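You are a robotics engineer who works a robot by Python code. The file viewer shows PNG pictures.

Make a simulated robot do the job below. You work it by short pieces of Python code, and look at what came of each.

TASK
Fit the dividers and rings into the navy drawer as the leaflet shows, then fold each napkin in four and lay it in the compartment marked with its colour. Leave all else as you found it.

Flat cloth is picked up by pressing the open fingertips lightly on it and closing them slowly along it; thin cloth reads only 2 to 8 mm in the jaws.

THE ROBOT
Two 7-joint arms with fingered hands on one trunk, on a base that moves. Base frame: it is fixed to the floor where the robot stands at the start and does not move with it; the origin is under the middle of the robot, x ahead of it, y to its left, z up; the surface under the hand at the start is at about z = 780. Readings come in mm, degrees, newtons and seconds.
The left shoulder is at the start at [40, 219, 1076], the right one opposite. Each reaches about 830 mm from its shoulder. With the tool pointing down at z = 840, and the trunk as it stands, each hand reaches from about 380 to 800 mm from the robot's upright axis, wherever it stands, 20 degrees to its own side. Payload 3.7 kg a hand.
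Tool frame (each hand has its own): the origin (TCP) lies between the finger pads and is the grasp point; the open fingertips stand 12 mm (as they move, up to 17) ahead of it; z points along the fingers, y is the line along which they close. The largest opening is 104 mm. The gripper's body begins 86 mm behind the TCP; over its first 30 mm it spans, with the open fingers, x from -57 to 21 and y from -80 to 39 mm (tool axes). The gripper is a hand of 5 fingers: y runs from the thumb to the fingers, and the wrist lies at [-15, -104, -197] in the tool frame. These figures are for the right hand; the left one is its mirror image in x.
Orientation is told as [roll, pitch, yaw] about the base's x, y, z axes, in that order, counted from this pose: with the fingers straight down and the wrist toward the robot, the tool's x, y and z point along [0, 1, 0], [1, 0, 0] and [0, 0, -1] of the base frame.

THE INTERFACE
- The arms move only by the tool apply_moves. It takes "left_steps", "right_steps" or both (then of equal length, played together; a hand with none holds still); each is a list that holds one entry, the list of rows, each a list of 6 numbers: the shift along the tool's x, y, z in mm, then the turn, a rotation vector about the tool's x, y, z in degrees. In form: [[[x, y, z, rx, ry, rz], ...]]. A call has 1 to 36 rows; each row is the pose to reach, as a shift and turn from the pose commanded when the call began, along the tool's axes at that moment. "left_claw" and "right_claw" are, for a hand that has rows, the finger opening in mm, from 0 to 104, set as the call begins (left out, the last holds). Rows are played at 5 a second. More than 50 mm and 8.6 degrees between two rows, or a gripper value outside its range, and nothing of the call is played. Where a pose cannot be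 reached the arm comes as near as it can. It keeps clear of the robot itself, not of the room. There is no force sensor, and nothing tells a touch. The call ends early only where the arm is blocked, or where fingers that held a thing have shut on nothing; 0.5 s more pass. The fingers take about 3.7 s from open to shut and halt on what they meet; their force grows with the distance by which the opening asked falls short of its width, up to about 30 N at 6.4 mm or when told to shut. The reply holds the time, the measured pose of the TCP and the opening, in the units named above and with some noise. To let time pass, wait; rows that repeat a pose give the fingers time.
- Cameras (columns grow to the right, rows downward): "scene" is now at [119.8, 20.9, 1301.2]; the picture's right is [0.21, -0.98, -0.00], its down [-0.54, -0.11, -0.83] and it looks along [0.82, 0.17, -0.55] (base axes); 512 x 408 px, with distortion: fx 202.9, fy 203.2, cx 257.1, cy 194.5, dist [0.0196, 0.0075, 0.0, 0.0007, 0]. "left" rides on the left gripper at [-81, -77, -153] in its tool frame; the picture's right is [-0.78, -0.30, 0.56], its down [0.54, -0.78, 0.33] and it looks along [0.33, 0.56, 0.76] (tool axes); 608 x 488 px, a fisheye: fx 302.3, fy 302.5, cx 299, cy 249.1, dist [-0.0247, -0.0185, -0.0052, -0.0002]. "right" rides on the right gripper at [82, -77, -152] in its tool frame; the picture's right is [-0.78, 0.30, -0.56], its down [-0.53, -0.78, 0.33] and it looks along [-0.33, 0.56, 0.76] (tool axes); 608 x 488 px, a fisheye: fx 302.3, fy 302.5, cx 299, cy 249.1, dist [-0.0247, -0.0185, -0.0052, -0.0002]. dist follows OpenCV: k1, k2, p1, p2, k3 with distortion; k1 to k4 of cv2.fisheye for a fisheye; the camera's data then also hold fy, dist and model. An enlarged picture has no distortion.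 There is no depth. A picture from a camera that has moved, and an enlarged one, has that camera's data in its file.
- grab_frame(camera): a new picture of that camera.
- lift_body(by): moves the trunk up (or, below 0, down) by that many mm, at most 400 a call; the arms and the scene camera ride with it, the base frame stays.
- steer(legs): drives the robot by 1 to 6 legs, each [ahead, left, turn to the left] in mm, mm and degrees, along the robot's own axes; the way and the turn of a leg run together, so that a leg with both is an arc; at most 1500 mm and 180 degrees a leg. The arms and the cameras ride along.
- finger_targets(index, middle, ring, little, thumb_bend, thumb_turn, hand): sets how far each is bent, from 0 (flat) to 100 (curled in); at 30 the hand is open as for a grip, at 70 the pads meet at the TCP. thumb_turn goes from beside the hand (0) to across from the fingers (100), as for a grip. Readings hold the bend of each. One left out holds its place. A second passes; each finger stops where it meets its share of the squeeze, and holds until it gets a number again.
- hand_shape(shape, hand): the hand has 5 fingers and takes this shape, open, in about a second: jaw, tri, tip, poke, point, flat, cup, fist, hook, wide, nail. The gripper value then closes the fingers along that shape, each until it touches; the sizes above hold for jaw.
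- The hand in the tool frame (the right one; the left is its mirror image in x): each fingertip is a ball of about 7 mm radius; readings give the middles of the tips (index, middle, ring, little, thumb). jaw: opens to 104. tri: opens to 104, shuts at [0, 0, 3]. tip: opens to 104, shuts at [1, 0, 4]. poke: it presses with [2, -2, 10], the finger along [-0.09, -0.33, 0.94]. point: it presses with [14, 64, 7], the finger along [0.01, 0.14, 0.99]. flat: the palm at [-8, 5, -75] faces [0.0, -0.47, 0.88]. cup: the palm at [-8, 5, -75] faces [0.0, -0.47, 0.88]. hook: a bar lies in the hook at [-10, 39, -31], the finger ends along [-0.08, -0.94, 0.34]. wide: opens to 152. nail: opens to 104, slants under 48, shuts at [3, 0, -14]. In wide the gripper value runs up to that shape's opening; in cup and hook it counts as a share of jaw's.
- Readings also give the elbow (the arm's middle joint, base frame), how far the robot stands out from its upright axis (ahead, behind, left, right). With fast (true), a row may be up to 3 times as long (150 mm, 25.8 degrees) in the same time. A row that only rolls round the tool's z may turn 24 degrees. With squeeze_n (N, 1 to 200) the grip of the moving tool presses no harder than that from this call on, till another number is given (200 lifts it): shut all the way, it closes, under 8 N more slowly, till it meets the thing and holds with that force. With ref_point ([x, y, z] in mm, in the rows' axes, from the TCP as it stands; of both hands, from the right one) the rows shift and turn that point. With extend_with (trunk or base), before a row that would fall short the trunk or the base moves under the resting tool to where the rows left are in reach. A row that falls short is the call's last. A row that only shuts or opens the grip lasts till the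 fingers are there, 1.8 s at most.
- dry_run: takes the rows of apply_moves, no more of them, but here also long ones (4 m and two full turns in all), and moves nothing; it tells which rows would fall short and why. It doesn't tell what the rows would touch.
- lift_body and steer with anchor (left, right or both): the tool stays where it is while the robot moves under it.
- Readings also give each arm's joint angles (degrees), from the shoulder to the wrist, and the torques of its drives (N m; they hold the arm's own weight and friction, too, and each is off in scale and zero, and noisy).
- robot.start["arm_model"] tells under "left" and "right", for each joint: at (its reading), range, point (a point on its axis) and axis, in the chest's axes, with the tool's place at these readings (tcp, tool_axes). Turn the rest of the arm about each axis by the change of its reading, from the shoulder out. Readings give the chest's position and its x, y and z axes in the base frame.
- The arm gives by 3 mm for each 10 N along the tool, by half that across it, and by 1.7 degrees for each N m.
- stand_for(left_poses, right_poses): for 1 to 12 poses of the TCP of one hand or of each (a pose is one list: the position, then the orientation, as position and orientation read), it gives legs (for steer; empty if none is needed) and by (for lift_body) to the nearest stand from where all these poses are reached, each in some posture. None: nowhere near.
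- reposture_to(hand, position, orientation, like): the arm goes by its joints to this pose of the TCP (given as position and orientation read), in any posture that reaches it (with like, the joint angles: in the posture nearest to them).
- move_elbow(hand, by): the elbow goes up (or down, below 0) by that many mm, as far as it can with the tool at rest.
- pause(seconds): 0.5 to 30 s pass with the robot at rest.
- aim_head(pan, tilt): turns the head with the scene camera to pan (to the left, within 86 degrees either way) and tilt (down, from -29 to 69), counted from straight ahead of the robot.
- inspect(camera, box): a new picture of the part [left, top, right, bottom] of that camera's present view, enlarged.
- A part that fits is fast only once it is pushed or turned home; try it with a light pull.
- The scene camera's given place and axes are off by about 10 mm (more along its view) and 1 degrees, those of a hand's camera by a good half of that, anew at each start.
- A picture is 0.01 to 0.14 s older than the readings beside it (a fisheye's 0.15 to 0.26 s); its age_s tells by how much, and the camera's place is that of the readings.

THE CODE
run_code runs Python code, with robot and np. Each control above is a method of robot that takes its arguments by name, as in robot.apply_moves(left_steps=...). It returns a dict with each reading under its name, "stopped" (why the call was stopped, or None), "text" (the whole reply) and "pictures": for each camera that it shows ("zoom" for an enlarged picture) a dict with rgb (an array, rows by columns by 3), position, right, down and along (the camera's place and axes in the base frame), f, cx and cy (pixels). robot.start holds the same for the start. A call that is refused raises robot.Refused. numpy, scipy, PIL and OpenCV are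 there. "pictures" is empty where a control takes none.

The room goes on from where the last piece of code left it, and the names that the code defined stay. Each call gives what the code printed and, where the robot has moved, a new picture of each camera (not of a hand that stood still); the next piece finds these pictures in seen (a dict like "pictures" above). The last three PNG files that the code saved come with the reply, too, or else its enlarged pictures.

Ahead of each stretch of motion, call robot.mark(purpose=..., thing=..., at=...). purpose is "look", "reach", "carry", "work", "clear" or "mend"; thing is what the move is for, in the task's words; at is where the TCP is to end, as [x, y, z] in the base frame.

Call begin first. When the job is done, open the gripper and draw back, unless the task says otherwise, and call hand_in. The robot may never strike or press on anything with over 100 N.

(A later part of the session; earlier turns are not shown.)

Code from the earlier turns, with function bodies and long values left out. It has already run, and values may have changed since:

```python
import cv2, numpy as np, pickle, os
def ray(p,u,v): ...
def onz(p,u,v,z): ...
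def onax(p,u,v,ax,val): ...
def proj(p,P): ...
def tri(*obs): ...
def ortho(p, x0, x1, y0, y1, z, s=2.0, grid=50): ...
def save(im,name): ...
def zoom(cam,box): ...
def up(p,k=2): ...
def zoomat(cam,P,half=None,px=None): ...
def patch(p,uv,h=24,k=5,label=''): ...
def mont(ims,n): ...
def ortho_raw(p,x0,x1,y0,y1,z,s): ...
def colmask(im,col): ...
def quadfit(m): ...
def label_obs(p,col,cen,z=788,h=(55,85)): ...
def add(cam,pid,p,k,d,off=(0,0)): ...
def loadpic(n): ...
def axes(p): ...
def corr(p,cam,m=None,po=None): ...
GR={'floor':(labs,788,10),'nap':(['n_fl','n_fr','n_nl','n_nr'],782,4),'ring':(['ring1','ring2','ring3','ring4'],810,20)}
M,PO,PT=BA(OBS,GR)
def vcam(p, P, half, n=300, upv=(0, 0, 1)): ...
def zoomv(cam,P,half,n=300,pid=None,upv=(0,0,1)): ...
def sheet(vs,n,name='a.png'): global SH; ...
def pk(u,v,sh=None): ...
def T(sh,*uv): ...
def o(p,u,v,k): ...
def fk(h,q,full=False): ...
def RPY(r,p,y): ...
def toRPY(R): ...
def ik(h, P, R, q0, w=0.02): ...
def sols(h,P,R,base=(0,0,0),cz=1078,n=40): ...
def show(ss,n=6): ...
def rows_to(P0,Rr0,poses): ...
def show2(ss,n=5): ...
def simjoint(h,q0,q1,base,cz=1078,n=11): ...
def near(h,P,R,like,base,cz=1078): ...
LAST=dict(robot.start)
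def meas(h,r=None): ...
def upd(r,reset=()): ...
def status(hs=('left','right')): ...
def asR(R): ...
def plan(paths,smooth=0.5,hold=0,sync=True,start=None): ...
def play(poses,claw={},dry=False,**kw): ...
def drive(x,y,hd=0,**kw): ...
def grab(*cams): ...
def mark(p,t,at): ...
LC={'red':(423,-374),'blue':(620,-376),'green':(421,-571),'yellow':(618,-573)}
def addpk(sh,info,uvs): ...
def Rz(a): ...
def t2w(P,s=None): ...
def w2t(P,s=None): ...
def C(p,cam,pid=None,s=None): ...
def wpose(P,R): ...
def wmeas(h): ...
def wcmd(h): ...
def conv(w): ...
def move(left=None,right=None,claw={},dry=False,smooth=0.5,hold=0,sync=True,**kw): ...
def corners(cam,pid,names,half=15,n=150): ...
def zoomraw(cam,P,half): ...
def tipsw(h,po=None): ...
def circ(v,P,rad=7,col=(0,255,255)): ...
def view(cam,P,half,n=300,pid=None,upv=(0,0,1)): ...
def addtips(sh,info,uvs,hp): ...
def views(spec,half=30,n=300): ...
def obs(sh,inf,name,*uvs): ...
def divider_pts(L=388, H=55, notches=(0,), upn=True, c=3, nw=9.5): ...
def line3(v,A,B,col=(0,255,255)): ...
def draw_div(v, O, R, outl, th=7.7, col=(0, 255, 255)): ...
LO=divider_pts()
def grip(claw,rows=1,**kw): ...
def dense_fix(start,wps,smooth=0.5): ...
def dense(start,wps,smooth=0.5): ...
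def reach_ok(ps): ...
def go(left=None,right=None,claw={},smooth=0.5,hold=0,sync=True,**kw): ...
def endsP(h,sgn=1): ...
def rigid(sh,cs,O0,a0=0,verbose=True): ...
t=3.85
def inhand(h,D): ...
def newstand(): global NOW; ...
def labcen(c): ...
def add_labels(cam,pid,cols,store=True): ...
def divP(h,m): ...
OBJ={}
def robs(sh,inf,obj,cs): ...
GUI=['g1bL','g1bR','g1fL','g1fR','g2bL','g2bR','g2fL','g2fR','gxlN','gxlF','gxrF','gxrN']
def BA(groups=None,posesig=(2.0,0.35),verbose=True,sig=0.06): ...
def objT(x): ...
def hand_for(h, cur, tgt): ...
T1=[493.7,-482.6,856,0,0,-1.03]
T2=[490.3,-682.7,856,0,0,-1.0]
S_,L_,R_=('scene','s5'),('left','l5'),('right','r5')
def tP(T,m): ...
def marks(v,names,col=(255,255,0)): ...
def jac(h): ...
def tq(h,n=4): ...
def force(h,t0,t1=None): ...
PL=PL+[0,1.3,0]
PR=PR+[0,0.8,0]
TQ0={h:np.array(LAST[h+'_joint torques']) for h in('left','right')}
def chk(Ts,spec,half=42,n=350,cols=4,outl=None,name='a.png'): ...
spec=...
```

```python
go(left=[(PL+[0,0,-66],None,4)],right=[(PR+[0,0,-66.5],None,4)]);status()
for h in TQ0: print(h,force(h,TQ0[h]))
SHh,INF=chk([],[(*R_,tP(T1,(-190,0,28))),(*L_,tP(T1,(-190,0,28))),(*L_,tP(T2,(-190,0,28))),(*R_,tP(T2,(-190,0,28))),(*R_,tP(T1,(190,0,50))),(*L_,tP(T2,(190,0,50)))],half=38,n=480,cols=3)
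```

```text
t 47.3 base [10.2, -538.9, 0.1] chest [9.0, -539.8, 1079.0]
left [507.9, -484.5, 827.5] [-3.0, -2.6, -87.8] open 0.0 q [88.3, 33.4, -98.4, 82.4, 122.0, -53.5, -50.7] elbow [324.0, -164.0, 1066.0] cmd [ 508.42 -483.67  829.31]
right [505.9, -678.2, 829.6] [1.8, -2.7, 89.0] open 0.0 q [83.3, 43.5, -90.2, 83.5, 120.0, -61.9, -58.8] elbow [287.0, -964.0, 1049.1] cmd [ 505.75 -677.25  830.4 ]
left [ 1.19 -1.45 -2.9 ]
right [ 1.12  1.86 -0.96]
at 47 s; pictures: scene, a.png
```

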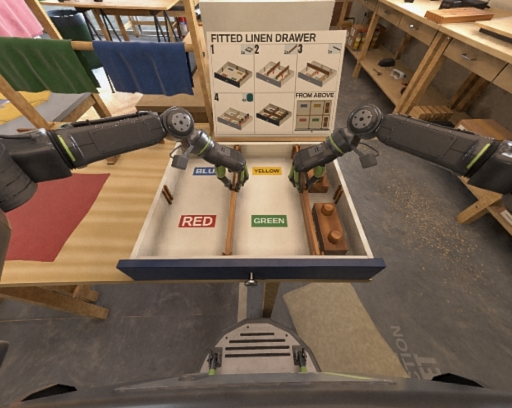

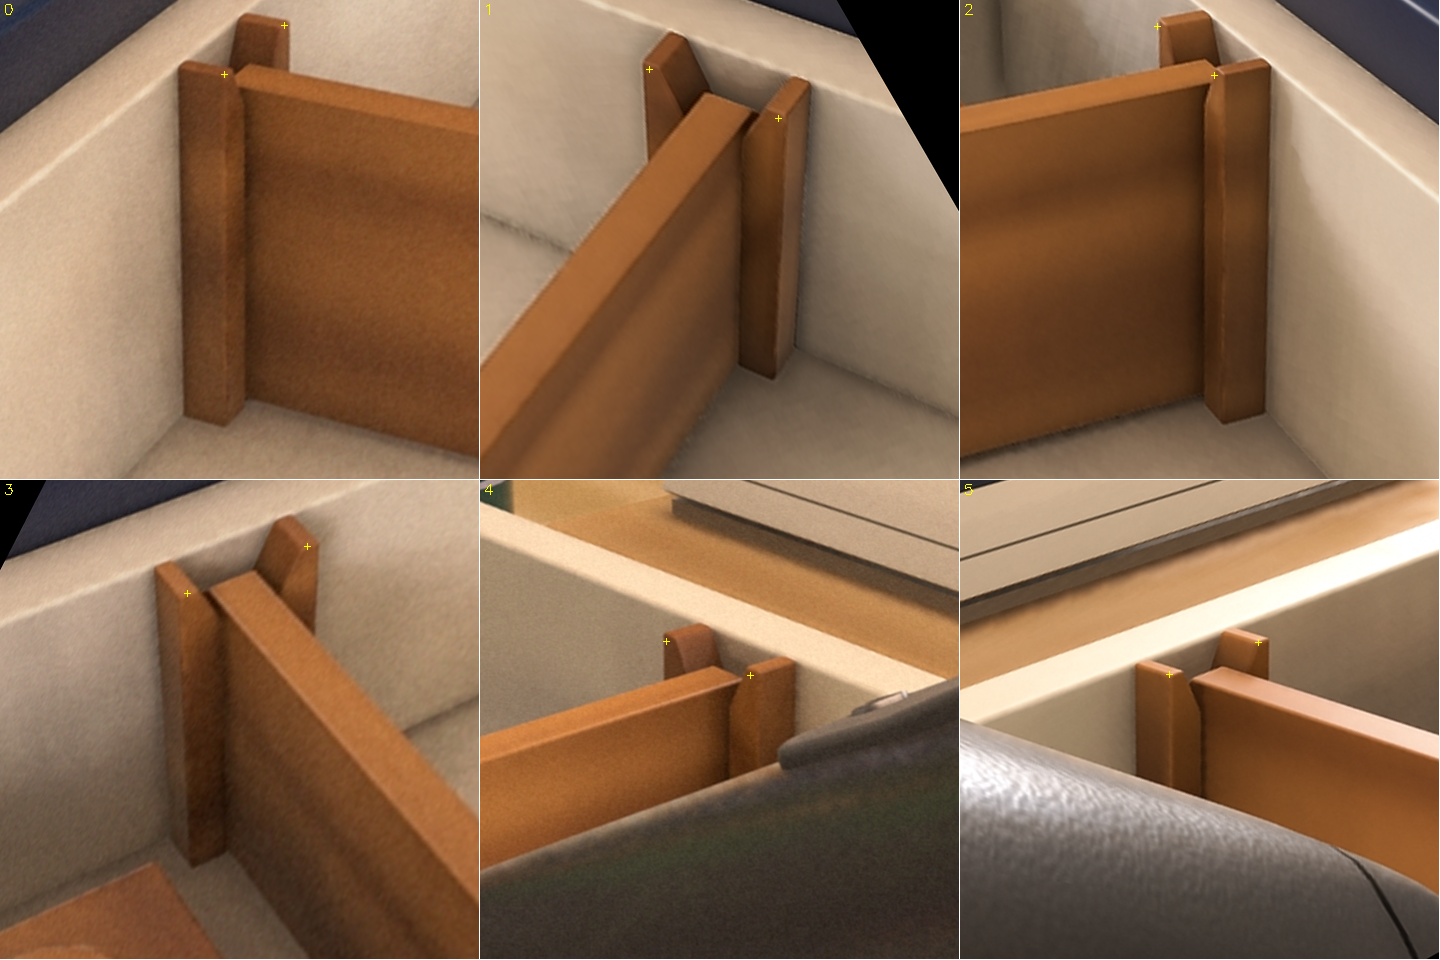

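```python
mark('work','long dividers',PL+[0,0,-70])
go(left=[(PL+[0,0,-72.5],None,4)],right=[(PR+[0,0,-72.5],None,4)])
mark('clear','long dividers',PL+[0,0,-70])
grip({'left':34,'right':34});status()
grab('scene','left','right')
PO['l6']=PO['l4'].copy();PO['r6']=PO['r4'].copy();PO['s6']=np.zeros(6);S_,L_,R_=('scene','s6'),('left','l6'),('right','r6')
PEG=[(350,-730,838),(428,-731,838),(548,-733,838),(626,-734,838)]
vs,INF=views([(*S_,P) for P in PEG]+[(*R_,P) for P in PEG]+[(*R_,(486,-779,845)),(*R_,PT['g1fR']),(*R_,PT['g2fR']),(*R_,PT['g2bR'])],half=30,n=300)
for v in vs: marks(v,GUI)
SHg=sheet(vs,4,'a.png')
```

```text
t 49.9 base [10.2, -538.8, 0.1] chest [8.6, -539.6, 1078.9]
left [508.4, -483.7, 822.3] [-3.0, -2.6, -87.8] open 35.1 q [87.6, 33.3, -98.3, 82.0, 121.7, -53.3, -51.2] elbow [324.0, -163.9, 1063.1] cmd [ 508.42 -483.67  822.81]
right [505.7, -678.2, 823.8] [1.8, -2.7, 89.1] open 34.2 q [82.6, 43.4, -90.2, 83.2, 119.8, -61.6, -59.4] elbow [288.0, -963.0, 1046.0] cmd [ 505.75 -677.25  824.4 ]
at 50 s; pictures: scene, right, left, a.png
```

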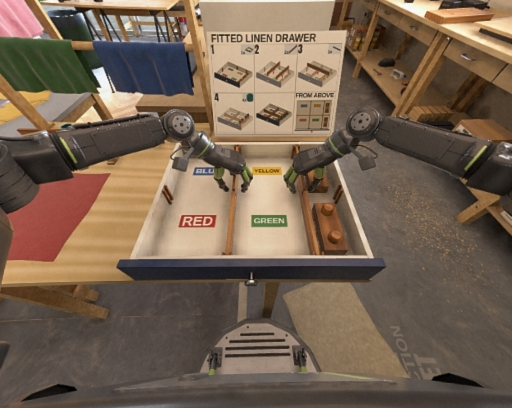

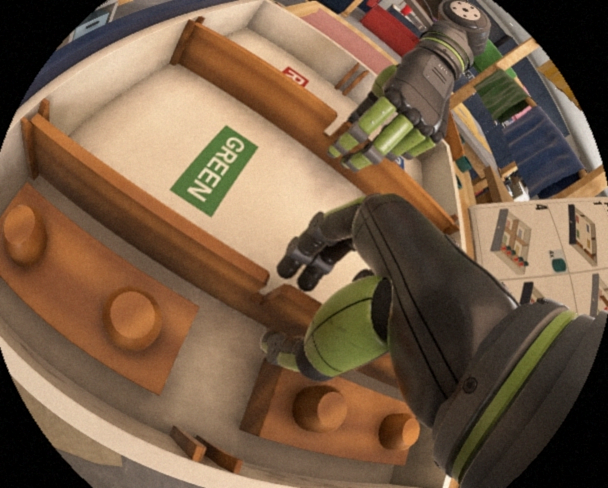

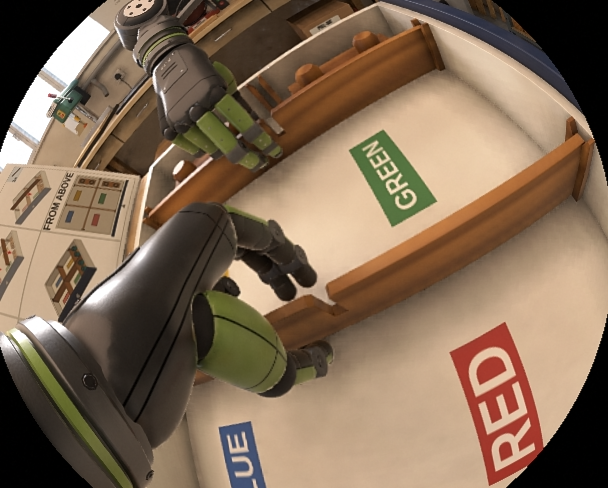

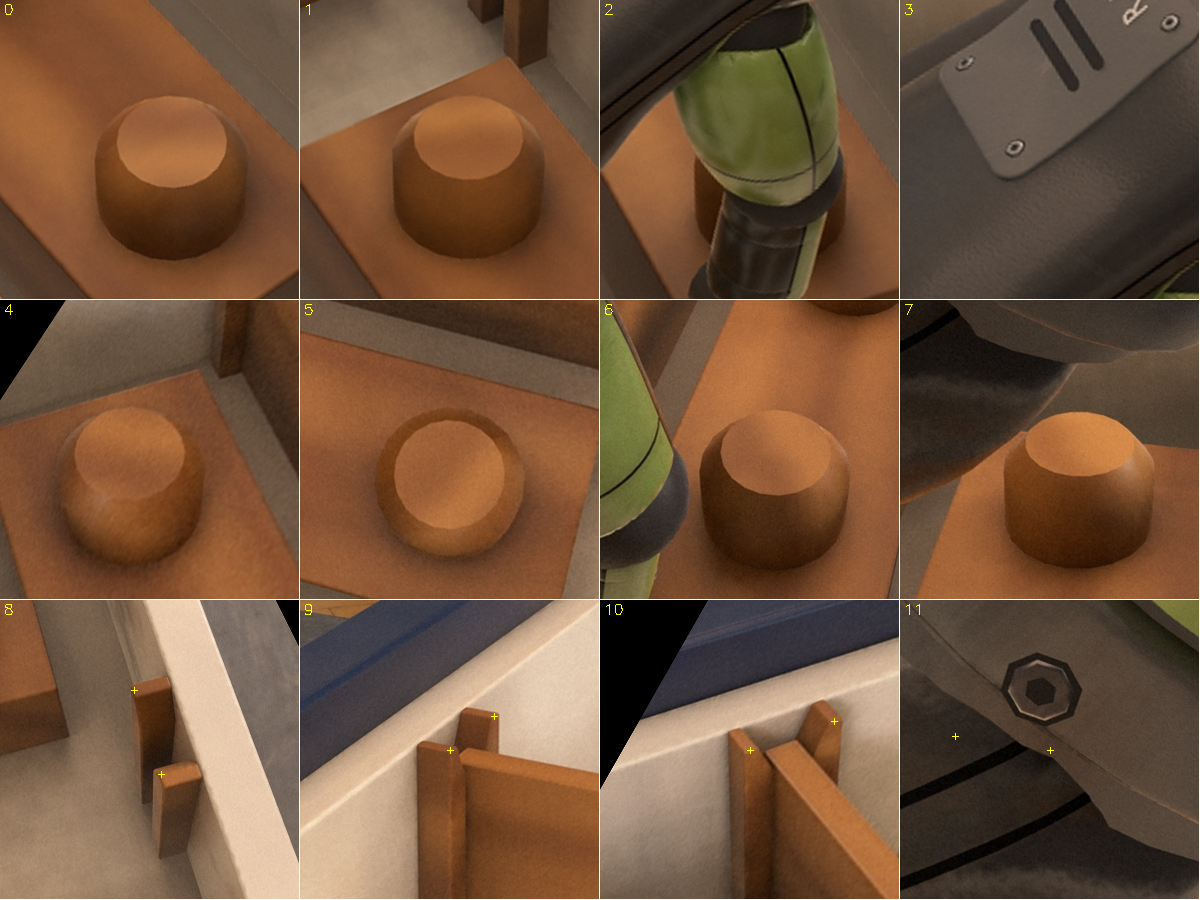

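```python
obs(SHg,INF,'peg1',(172,142),(130,454));obs(SHg,INF,'peg2',(469,138),(449,474));obs(SHg,INF,'peg3',(776,452));obs(SHg,INF,'peg4',(1080,444))
obs(SHg,INF,'gxrF',(135,688));obs(SHg,INF,'gxrN',(161,776));obs(SHg,INF,'g1fR',(450,751));obs(SHg,INF,'g1fL',(496,715));obs(SHg,INF,'g2fR',(748,749));obs(SHg,INF,'g2fL',(837,719))
add_labels('right','r6',['green']);add_labels('scene','s6',['green','red'])
GR['peg']=(['peg1','peg2','peg3','peg4'],838,10)
BA()
for n in GR['peg'][0]:print(n,PT[n])
PL,RL=wcmd('left');PR,RR=wcmd('right')
mark('clear','long dividers',(560,-330,950))
go(left=[(PL+[0,0,60],None,25),((560,-330,950),(0,0,0),40,8)],right=[(PR+[0,0,60],None,25),((480,-860,970),(0,0,85),40)],smooth=0.8,sync=False,claw={'left':40});status()
mark('reach','cross divider',(782,55,830))
drive(95,-190);upd(robot.aim_head(pan=15,tilt=38));newstand();status()
```

```text
peg1 [ 349.05 -734.37  837.73] [0.4, 0.4]
peg2 [ 428.92 -735.86  837.81] [0.1, 0.1]
r6 green [0.23 3.48 0.  ] [ 41.08 100.7 ] True
s6 green [-0.12 -0.14  0.  ] [41.13 99.97] True
s6 red [-0.03  0.16  0.  ] [ 41.31 100.3 ] True
chi2 154.0 n 316
mounts [[ 1.57 -2.2   0.54 -0.8   0.39  0.81]
 [-4.16 -4.11  1.36  0.66  0.04  0.11]
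 [ 8.23  0.04 -1.96  0.15  0.02  0.02]]
groups {'floor': 787.1, 'nap': 779.1, 'ring': 809.1, 'guide': 848.4, 'peg': 837.9}
stands [[ 1.6  -0.4   0.06]
 [ 2.89 -1.33  0.07]]
  l4 [ 0.1   1.62  0.11 -0.32 -0.6   0.39]
  r4 [-0.55 -1.24 -0.53 -0.15 -0.05 -0.09]
  r6 [-0.27 -1.31 -0.88 -0.1   0.03 -0.03]
  s4 [-0.04  0.03  0.35  0.01 -0.   -0.01]
  s6 [ 0.13  0.09 -0.17  0.   -0.    0.01]
peg1 [ 349.64 -733.99  837.9 ]
peg2 [ 429.43 -735.5   837.91]
peg3 [ 549.21 -737.71  837.91]
peg4 [ 629.08 -739.13  837.91]
t 53.8 base [10.2, -538.9, 0.1] chest [8.2, -539.8, 1078.4]
left [556.6, -329.1, 949.7] [-0.1, 0.1, 0.0] open 39.8 q [124.2, 45.3, -123.2, 103.6, 78.4, -56.5, 62.5] elbow [250.3, -107.8, 1200.1] cmd [ 557.08 -328.74  950.  ]
right [476.0, -859.4, 969.5] [0.0, -0.2, 84.8] open 34.2 q [97.8, 63.5, -84.7, 81.4, 125.5, -86.7, -63.9] elbow [203.0, -1034.1, 1099.9] cmd [ 476.39 -858.64  970.  ]
t 57.6 base [97.0, -190.8, -0.5] chest [95.6, -192.9, 1078.7]
left [644.8, 15.7, 949.9] [-0.1, 0.1, -0.3] open 39.8 q [124.2, 45.3, -123.2, 103.5, 78.4, -56.5, 62.5] elbow [339.1, 239.0, 1199.9] cmd [644.9  15.9 949.8]
right [562.7, -514.1, 969.5] [0.0, -0.2, 84.6] open 34.2 q [97.8, 63.4, -84.7, 81.3, 125.5, -86.7, -64.0] elbow [288.9, -687.9, 1099.9] cmd [ 562.9 -514.   969.6]
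at 58 s; pictures: scene, right, left, 373_zoom.png, 374_zoom.png, 375_zoom.png
```

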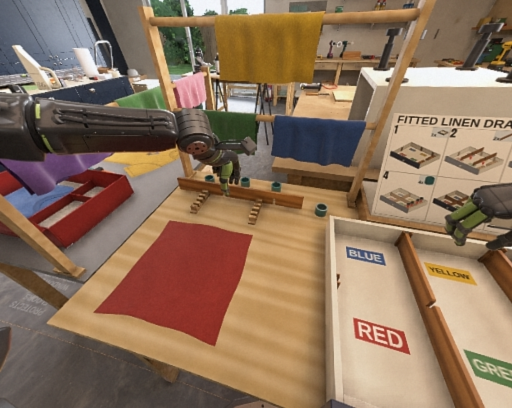

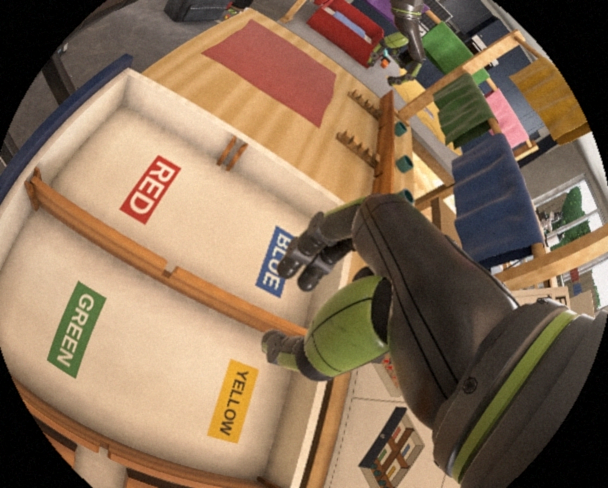

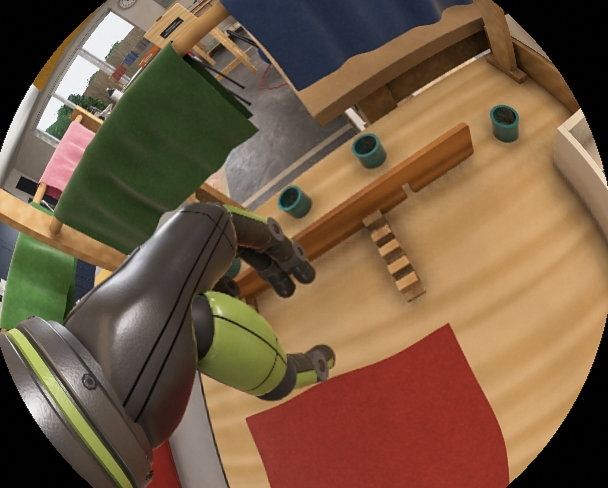

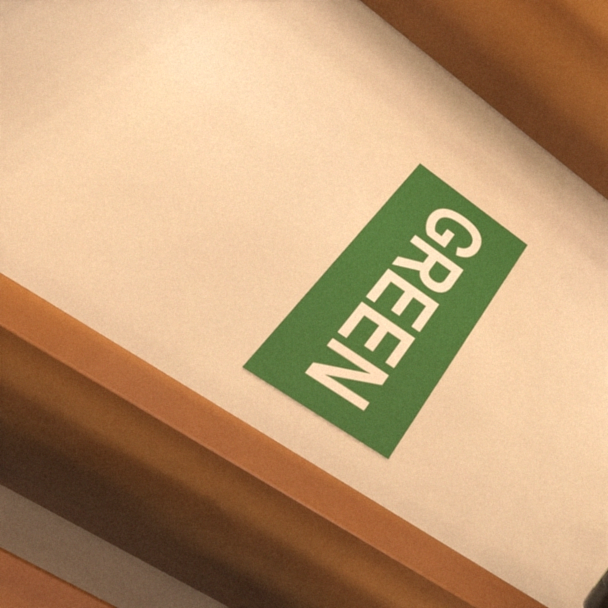

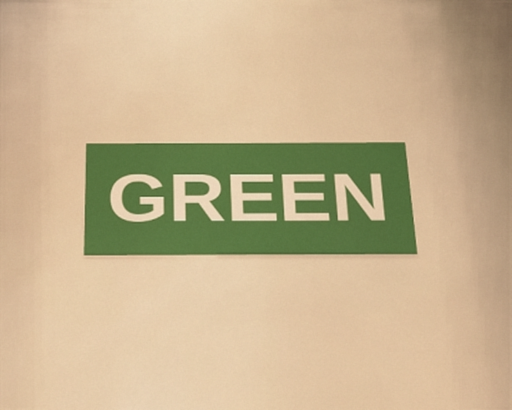

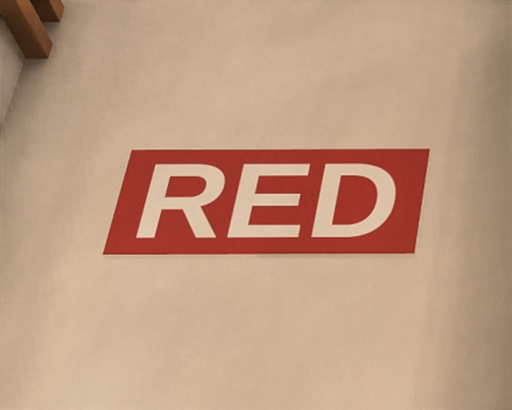

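```python
grab('scene','left','right');S_,L_,R_=('scene','s7'),('left','l7'),('right','r7')
add_labels('scene','s7',['red','blue','yellow']);add_labels('right','r7',['red','green','yellow'])
nms=['n_fl','n_fr','n_nl','n_nr','ring1','ring2','ring3','ring4']
XE=[(779,-192,815),(780,-88,805),(784,112,805),(786,302,815)]
spec=[(*S_,PT[n]) for n in nms]+[(*L_,PT[n]) for n in ['n_fl','n_fr','ring2','ring3','ring4']]+[(*R_,PT['n_fr'])]+[(*S_,P) for P in XE]+[(*L_,P) for P in XE[:2]]+[(*R_,XE[3]),(*L_,PT['g_br']),(*S_,PT['g_br']),(*L_,PT['b_bl'])]
vs,INF=views(spec,half=36,n=240)
for v in vs: cv2.drawMarker(v['rgb'],(120,120),(0,255,255),cv2.MARKER_CROSS,8,1)
SHg=sheet(vs,6,'a.png')
```

```text
s7 red [ 1.72 -1.42  0.  ] [ 41.25 100.47] True
s7 blue [ 1.68 -1.33  0.  ] [40.62 99.7 ] True
s7 yellow [ 1.78 -1.44  0.  ] [ 41.4  100.09] True
r7 red [1.92 2.06 0.  ] [ 41.02 100.21] True
r7 green [1.99 1.6  0.  ] [39.47 98.46] True
r7 yellow [2.28 1.92 0.  ] [ 41.45 100.51] True
at 58 s; pictures: a.png
```

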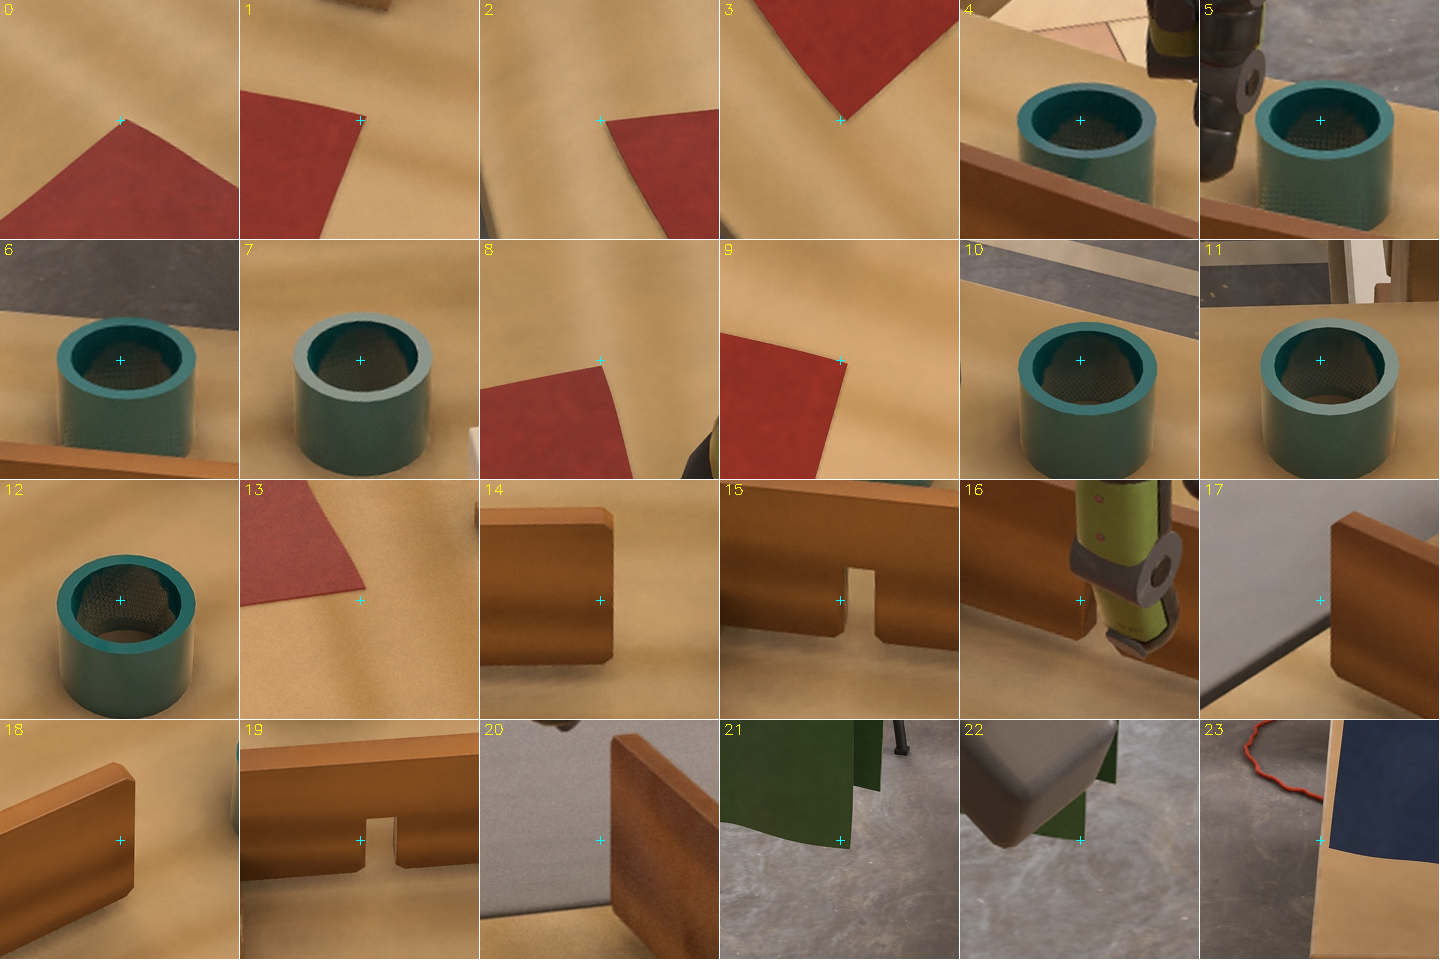

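```python
for nm,uvs in dict(n_fl=[(126,119),(601,365)],n_fr=[(366,116),(847,363),(366,588)],n_nl=[(605,121)],n_nr=[(847,121)],ring1=[(1087,120)],ring2=[(1325,120),(1088,368)],ring3=[(126,358),(1330,366)],ring4=[(363,356),(126,604)],g_br=[(850,849),(1085,841)],b_bl=[(1329,848)],X_rt=[(613,531),(135,781)],X_rb=[(612,657),(134,887)],X_nl=[(847,568),(366,819)],X_nr=[(875,570),(397,817)],X_lt=[(1332,526),(611,742)],X_lb=[(1331,666),(611,905)]).items():
    if len(uvs)>1 and nm[0]!='X':
        for uv in uvs: obs(SHg,INF,nm,uv)
    else: obs(SHg,INF,nm,*uvs)
BA()
for n in PT:
    if n[0]=='X' or n[:4]=='ring':print(n,PT[n])
```

```text
X_rt [ 776.09 -195.33  843.08] [0.7, 0.7]
X_rb [ 775.45 -195.14  794.51] [0.6, 0.6]
X_nl [777.89 -89.93 819.16] [0.5, 0.5]
X_nr [776.35 -98.61 820.8 ] [0.4, 0.4]
X_lt [786.42 296.81 845.24] [2.2, 2.2]
X_lb [787.12 297.87 794.13] [1.6, 1.6]
chi2 170.2 n 369
mounts [[ 1.43 -2.05  0.59 -0.79  0.41  0.82]
 [-4.28 -3.93  1.35  0.71  0.05  0.07]
 [ 8.33 -0.   -2.02  0.13 -0.02  0.04]]
groups {'floor': 787.1, 'nap': 779.2, 'ring': 808.7, 'guide': 848.4, 'peg': 837.9}
stands [[ 2.63 -1.23  0.07]
 [ 1.28 -0.07  0.06]]
  l7 [ 0.2   1.23  0.85 -0.08 -0.26  0.09]
  r7 [ 0.36 -1.34  0.13 -0.23  0.17 -0.03]
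  s7 [-0.07  0.01 -0.12  0.01 -0.01 -0.01]
ring1 [866.82 203.65 808.67]
ring2 [883.81  49.18 808.72]
ring3 [877.94 -84.22 808.71]
ring4 [ 784.22 -262.37  808.62]
X_lb [788.97 302.56 788.53]
X_lt [788.27 301.51 840.01]
X_nl [783.24 -87.95 813.29]
X_nr [781.51 -96.88 815.21]
X_rb [ 779.09 -194.78  790.58]
X_rt [ 779.46 -194.93  839.93]
at 58 s; pictures: none, as the robot has not moved
```

```python
GX=np.array([786.9,52.5,827.]);mark('reach','cross divider',GX)
go(left=[(GX+[-5,0,55],(0,0,-1.1),40),(GX,None,18)]);status(['left'])
XO=divider_pts(L=496,notches=(-146,54),upn=False);TX0=[787.8,53.5,787.7,0,0,88.93]
grab('left','scene');PO['l8']=PO['l7'].copy()
vs,INF=views([('left','l8',wmeas('left')[0]),('scene','s7',wmeas('left')[0])],half=60,n=500)
for v in vs:
    draw_div(v,*objT(TX0),XO)
    for t_ in tipsw('left')[[0,1,4]]:circ(v,t_,col=(255,255,0))
SHg=sheet(vs,2,'a.png')
```

```text
t 59.7 base [97.0, -190.9, -0.5] chest [95.9, -193.1, 1079.3]
left [785.7, 52.1, 827.3] [0.1, -0.1, -1.0] open 39.8 q [98.5, 30.4, -120.5, 60.1, 87.4, -39.2, 37.6] elbow [418.0, 170.0, 1109.0] cmd [786.02  52.25 827.  ]
at 60 s; pictures: scene, left, a.png
```

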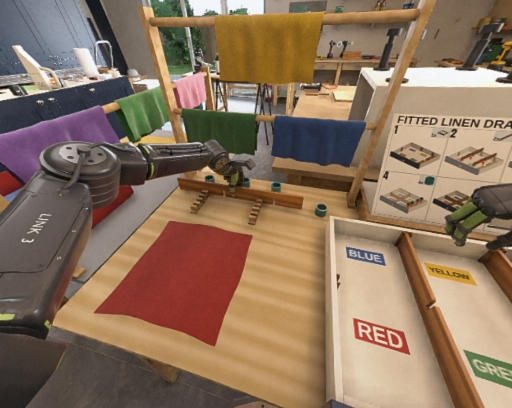

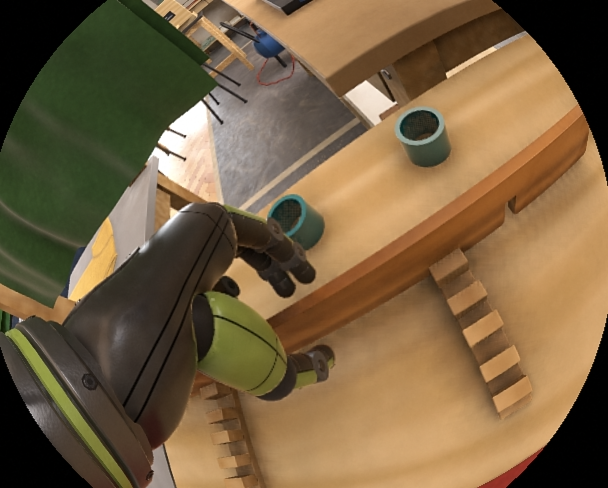

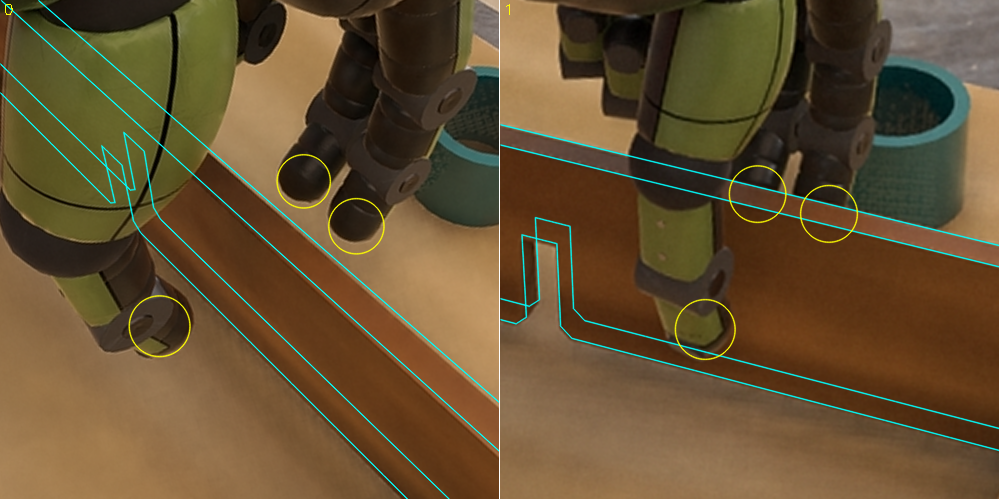

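```python
grip({'left':0},rows=2);print(LAST['left_fingertips'])
mark('carry','cross divider',GX+[0,0,50])
go(left=[(GX+[0,0,28],None,10),(GX+[-12,0,55],None,20)]);status(['left'])
```

```text
[[-8.9, 5.8, 3.4], [9.1, 6.5, 4.4], [25.4, -6.7, -61.9], [36.7, -8.5, -68.2], [-1.0, -9.5, 1.5]]
t 64.0 base [97.0, -190.9, -0.5] chest [96.1, -193.1, 1079.1]
left [773.8, 51.9, 881.6] [0.1, -0.1, -1.0] open 1.1 q [105.5, 33.2, -120.3, 66.2, 88.3, -44.3, 38.2] elbow [405.0, 182.9, 1141.0] cmd [774.02  52.27 882.  ]
at 64 s; pictures: scene, left
```

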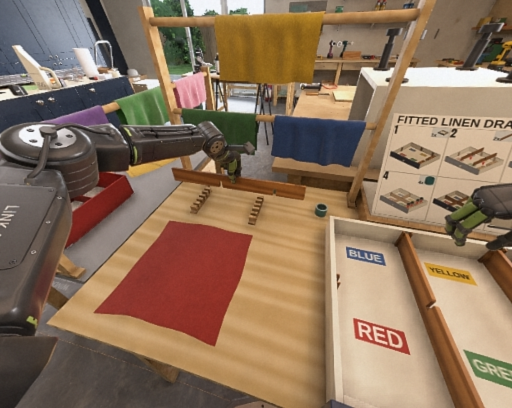

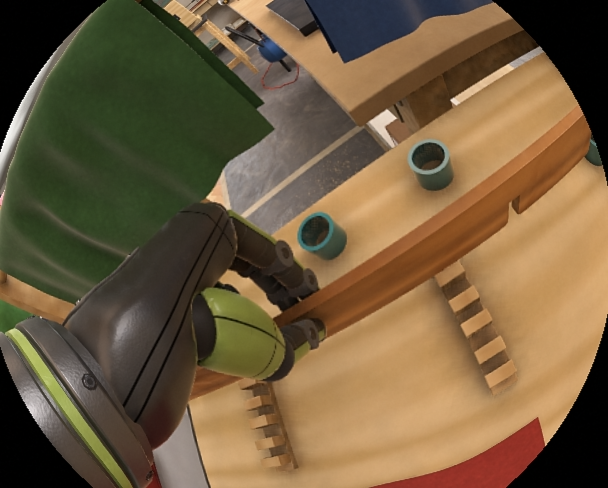

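```python
ps=plan({'left':conv([((575,-180,925),None,35),((575,-180,826),None,35)])});print(reach_ok(ps))
mark('carry','cross divider',(493,-537,925))
go(left=[((700,0,925),None,30),((577,-185,925),None,35)],smooth=1)
drive(12,-535);upd(robot.aim_head(pan=0,tilt=50));newstand();status()
grab('scene','left','right');S_,L_,R_=('scene','s9'),('left','l9'),('right','r9')
ims=add_labels('scene','s9',list(LC),False)+add_labels('left','l9',list(LC),False)+add_labels('right','r9',list(LC),False)
save(cv2.resize(mont(ims,4),None,fx=.7,fy=.7),'a.png')
```

```text
True
t 71.0 base [6.8, -535.3, -0.4] chest [12.6, -536.8, 1079.1]
left [492.4, -525.3, 925.2] [0.1, -0.1, -0.8] open 1.1 q [121.0, 16.6, -116.6, 108.7, 74.1, -65.1, 96.3] elbow [320.9, -242.9, 1228.9] cmd [ 492.4 -525.5  925.4]
right [481.7, -854.4, 969.5] [0.0, -0.2, 85.1] open 34.2 q [97.8, 63.5, -84.7, 81.4, 125.5, -86.6, -64.0] elbow [209.1, -1030.1, 1101.0] cmd [ 481.7 -854.6  969.5]
s9 red [-1.42  1.1   0.  ] [ 41.37 100.28] True
s9 blue fail max() iterable argument is empty
s9 green [-1.62  1.    0.  ] [ 40.99 100.04] True
s9 yellow [29.29 53.3   0.  ] [10.43  1.24] False
l9 red [-2.29  0.01  0.  ] [ 41.41 100.3 ] True
l9 blue [ 5.23 -1.92  0.  ] [28.47 31.51] False
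l9 green [-2.53  0.42  0.  ] [41.02 99.54] True
l9 yellow [-3.23  0.14  0.  ] [ 41.71 100.1 ] True
r9 red fail OpenCV(4.12.0) /io/opencv/modules/imgproc/src/line
r9 blue [ 0.9  28.87  0.  ] [40.17 57.41] False
r9 green [-0.84  5.54  0.  ] [41.   98.74] True
r9 yellow fail OpenCV(4.12.0) /io/opencv/modules/imgproc/src/line
at 71 s; pictures: scene, right, left, a.png
```

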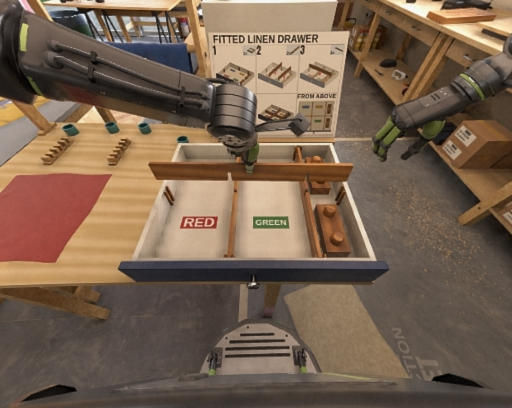

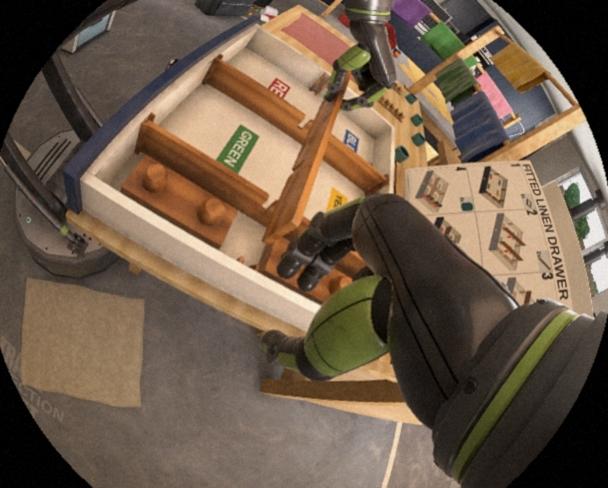

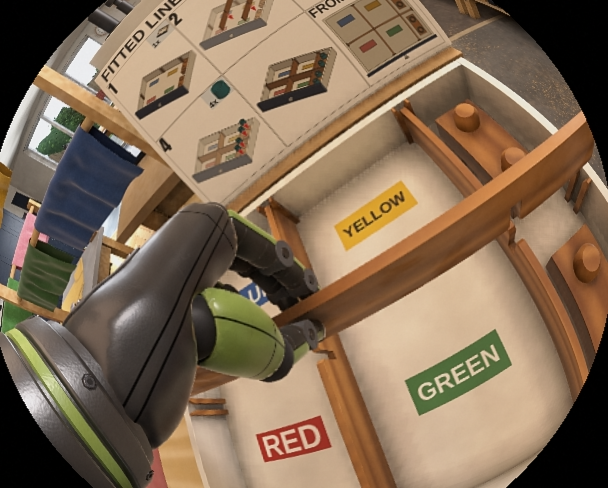

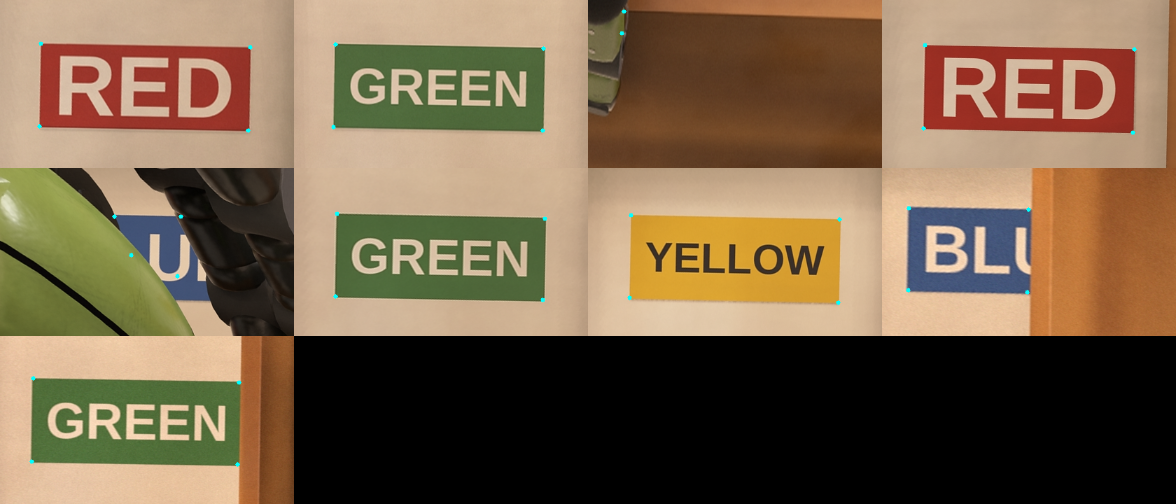

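```python
add_labels('scene','s9',['red','green']);add_labels('left','l9',['red','green','yellow'])
P,R=wmeas('left');TXg=[P[0]-1,P[1]+1,P[2]-39.5,0,0,89]
gl=(PT['gxlN']+PT['gxlF'])/2;gr=(PT['gxrN']+PT['gxrF'])/2
spec=[(*S_,tP(TXg,(248,0,28))),(*S_,tP(TXg,(-248,0,28))),(*S_,tP(TXg,(54,0,20))),(*S_,tP(TXg,(-146,0,20))),(*L_,tP(TXg,(-146,0,20))),
(*R_,tP(TXg,(-248,0,28))),(*R_,tP(TXg,(248,0,28))),(*L_,tP(TXg,(-248,0,28))),(*S_,gl),(*S_,gr),
(*L_,gl),(*L_,gr),(*R_,gl),(*R_,PT['g1fR']),(*R_,PT['g2fR']),
(*R_,PT['g1bL']),(*R_,(493.7,-482.6,835)),(*R_,(490.3,-682.7,835)),(*L_,(490.3,-682.7,835)),(*R_,PT['peg2'])]
vs,INF=views(spec,half=38,n=300)
for v in vs: marks(v,GUI+['peg2'])
SHg=sheet(vs,5,'a.png')
```

```text
s9 red [-1.39  1.1   0.  ] [ 41.39 100.29] True
s9 green [-1.61  1.01  0.  ] [41.02 99.6 ] True
l9 red [-2.3  0.   0. ] [ 41.41 100.31] True
l9 green [-2.53  0.42  0.  ] [41.02 99.58] True
l9 yellow [-3.23  0.14  0.  ] [ 41.71 100.1 ] True
at 71 s; pictures: a.png
```

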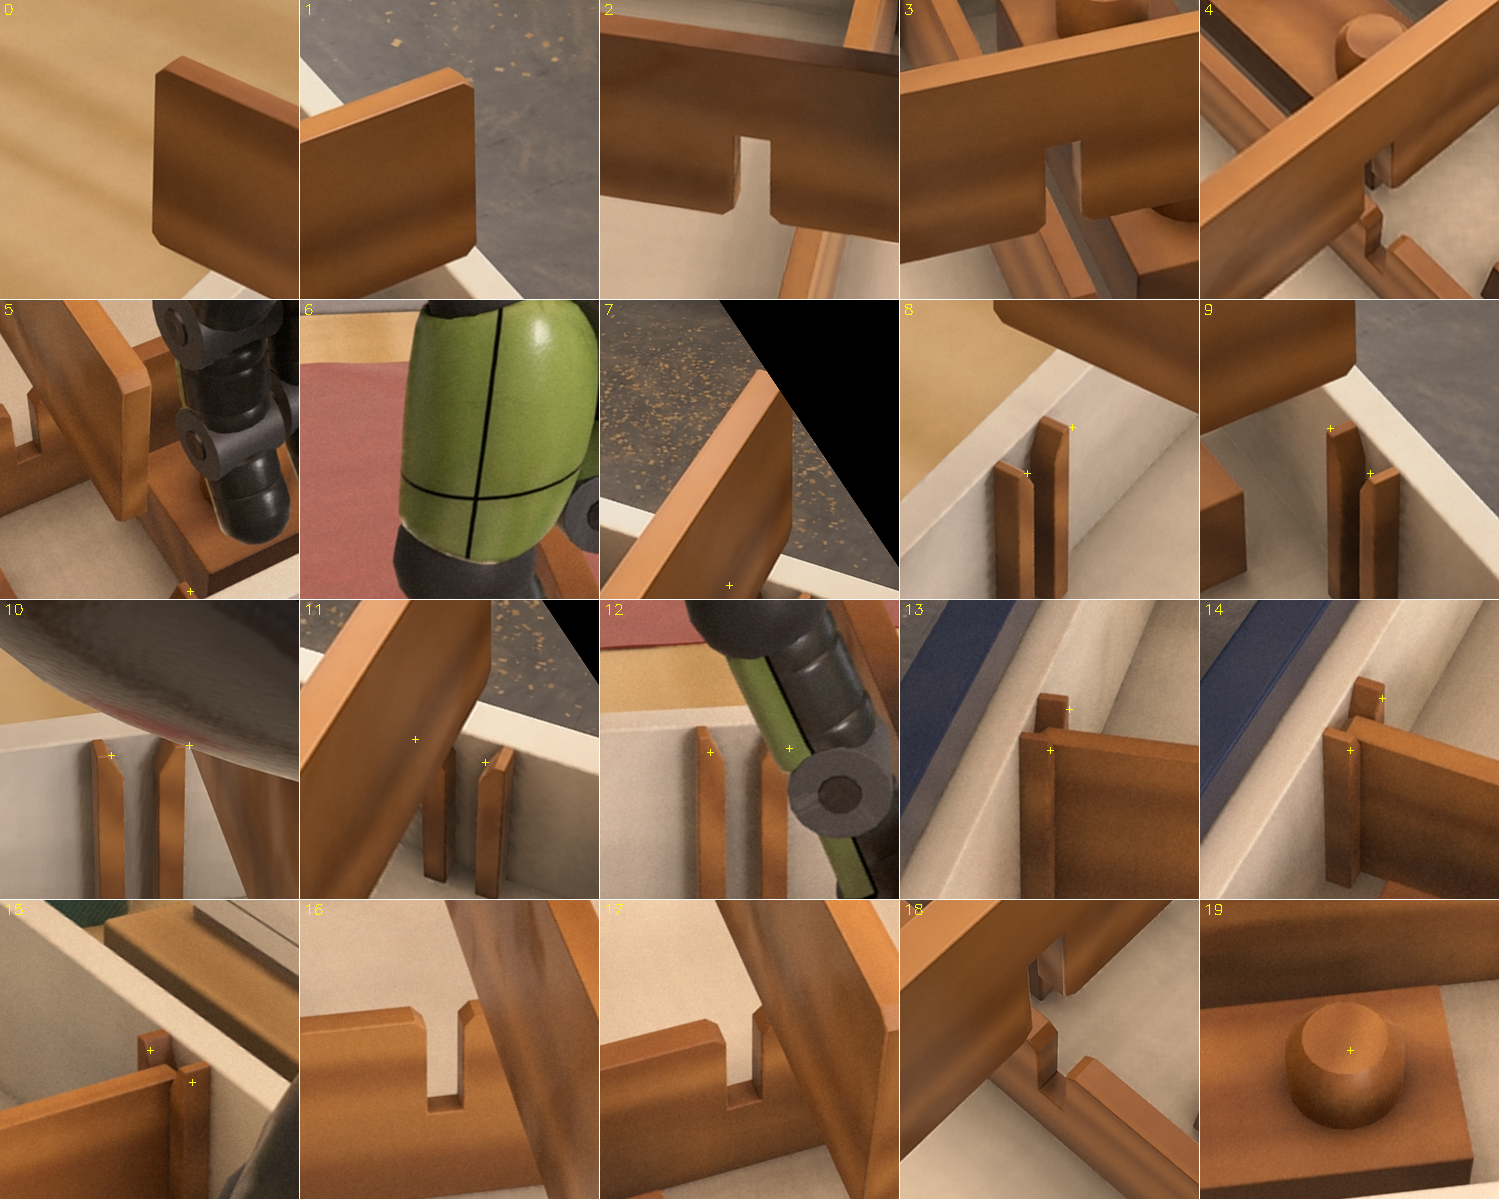

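```python
for nm,uvs in dict(gxlN=[(1023,477),(102,757),(708,740)],gxlF=[(1066,430),(177,748)],gxrF=[(1330,431)],gxrN=[(1370,479),(493,770)],g1fR=[(1046,738)],g1fL=[(1066,699)],g2fR=[(1348,740)],g2fL=[(1383,686)],g1bL=[(141,1038)],g1bR=[(181,1072)],peg2=[(1345,1038)]).items():
    for uv in uvs: obs(SHg,INF,nm,uv)
robs(SHg,INF,'X9',[((156,74),(248,t,52)),((152,232),(248,t,3)),((474,88),(-248,t,52)),((476,245),(-248,t,3)),((734,135),(58.75,t,29)),((771,140),(49.25,t,29)),((1044,147),(-141.25,t,29)),((1081,140),(-150.75,t,29)),((1365,163),(-141.25,t,29)),((1392,142),(-150.75,t,29)),((121,391),(-248,t,52)),((150,386),(-248,-t,52)),((122,521),(-248,t,3)),((147,515),(-248,-t,3)),((791,524),(-248,t,3))])
OBJ['X9']=np.array(TXg,float)
# fingertips of the left hand tie its in-hand pose
picks16=[pk(428,1113,SHg),pk(464,1109,SHg),pk(727,1109,SHg),pk(762,1100,SHg),pk(1066,1107,SHg),pk(1038,1085,SHg)]
raw=[]
for (v,u_,v_),i in zip(picks16,[16,16,17,17,18,18]):
    cam,pid,z=INF[i];o_,d=ray(v,u_,v_);q=proj(C(z,cam,pid),o_+d*300);raw.append((cam,pid,z,q))
BA()
for n in GUI:print(n,PT[n])
print(OBJ['X9'])
for (cam,pid,z,q),y in zip(raw,[-486.4,-486.4,-686.5,-686.5,-678.8,-678.8]): print(onz(C(z,cam,pid),*q,813.3),onax(C(z,cam,pid),*q,1,y))
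```

```text
chi2 196.4 n 419
mounts [[ 1.52 -2.16  0.71 -0.8   0.41  0.81]
 [-4.39 -4.01  1.43  0.7   0.07  0.06]
 [ 8.34 -0.09 -1.9   0.11 -0.03  0.04]]
groups {'floor': 787.4, 'nap': 779.4, 'ring': 808.8, 'guide': 848.7, 'peg': 838.6}
stands [[ 1.15 -0.05  0.06]
 [ 2.68 -0.77  0.12]]
  l9 [ 0.59  0.45  0.82 -0.   -0.04  0.01]
  r9 [-0.46  0.08 -1.14 -0.11  0.06 -0.01]
  s9 [-0.01 -0.07 -0.01  0.01 -0.   -0.  ]
g1bL [ 679.92 -475.44  848.78]
g1bR [ 679.2  -495.53  848.76]
g1fL [ 306.29 -468.36  848.64]
g1fR [ 305.72 -489.04  848.75]
g2bL [ 676.91 -674.88  848.71]
g2bR [ 676.27 -695.03  848.71]
g2fL [ 303.14 -668.55  848.9 ]
g2fR [ 302.51 -688.98  848.71]
gxlN [ 486.67 -293.9   848.65]
gxlF [ 506.47 -294.19  848.7 ]
gxrF [ 498.36 -778.75  848.73]
gxrN [ 479.25 -778.09  848.51]
[ 492.69 -526.59  885.19    1.96    0.15   87.95]
[ 488.98 -482.83  813.3 ] [ 488.28 -486.4   815.82]
[ 498.46 -482.95  813.3 ] [ 497.71 -486.4   815.74]
[ 484.56 -684.84  813.3 ] [ 484.   -686.5   815.46]
[ 494.22 -685.14  813.3 ] [ 493.71 -686.5   815.07]
[ 484.91 -680.42  813.3 ] [ 483.61 -678.8   819.02]
[ 494.83 -680.2   813.3 ] [ 493.52 -678.8   818.25]
at 71 s; pictures: none, as the robot has not moved
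```

```python
TX=[492.7,-536.2,856,0,0,89.08];H=hand_for('left',OBJ['X9'],TX);print(H[0],toRPY(H[1]))
mark('carry','cross divider',H[0])
go(left=[(H[0]+[0,0,10],H[1],10,1),(H[0],None,8)]);status(['left'])
PO['l10']=PO['l9'].copy();L_=('left','l10')
spec=[(*S_,tP(TX,(244,0,10))),(*S_,tP(TX,(-244,0,10))),(*S_,tP(TX,(54,0,0))),(*S_,tP(TX,(-146,0,0))),(*R_,tP(TX,(-244,0,10))),(*R_,tP(TX,(-146,0,0))),(*L_,tP(TX,(-244,0,10))),(*L_,tP(TX,(244,0,0)))]
SHh,INF=chk([(TX,XO)],spec,half=40)
```

```text
[ 494.17 -535.72  896.09] [ 0.2  -2.06  0.45]
t 72.4 base [6.8, -535.2, -0.4] chest [12.7, -536.8, 1079.1]
left [491.1, -534.4, 895.6] [0.2, -2.0, 0.1] open 1.1 q [117.7, 13.7, -118.3, 109.6, 67.6, -65.8, 103.5] elbow [332.3, -258.9, 1214.2] cmd [ 491.01 -534.93  896.09]
at 72 s; pictures: scene, left, a.png
```

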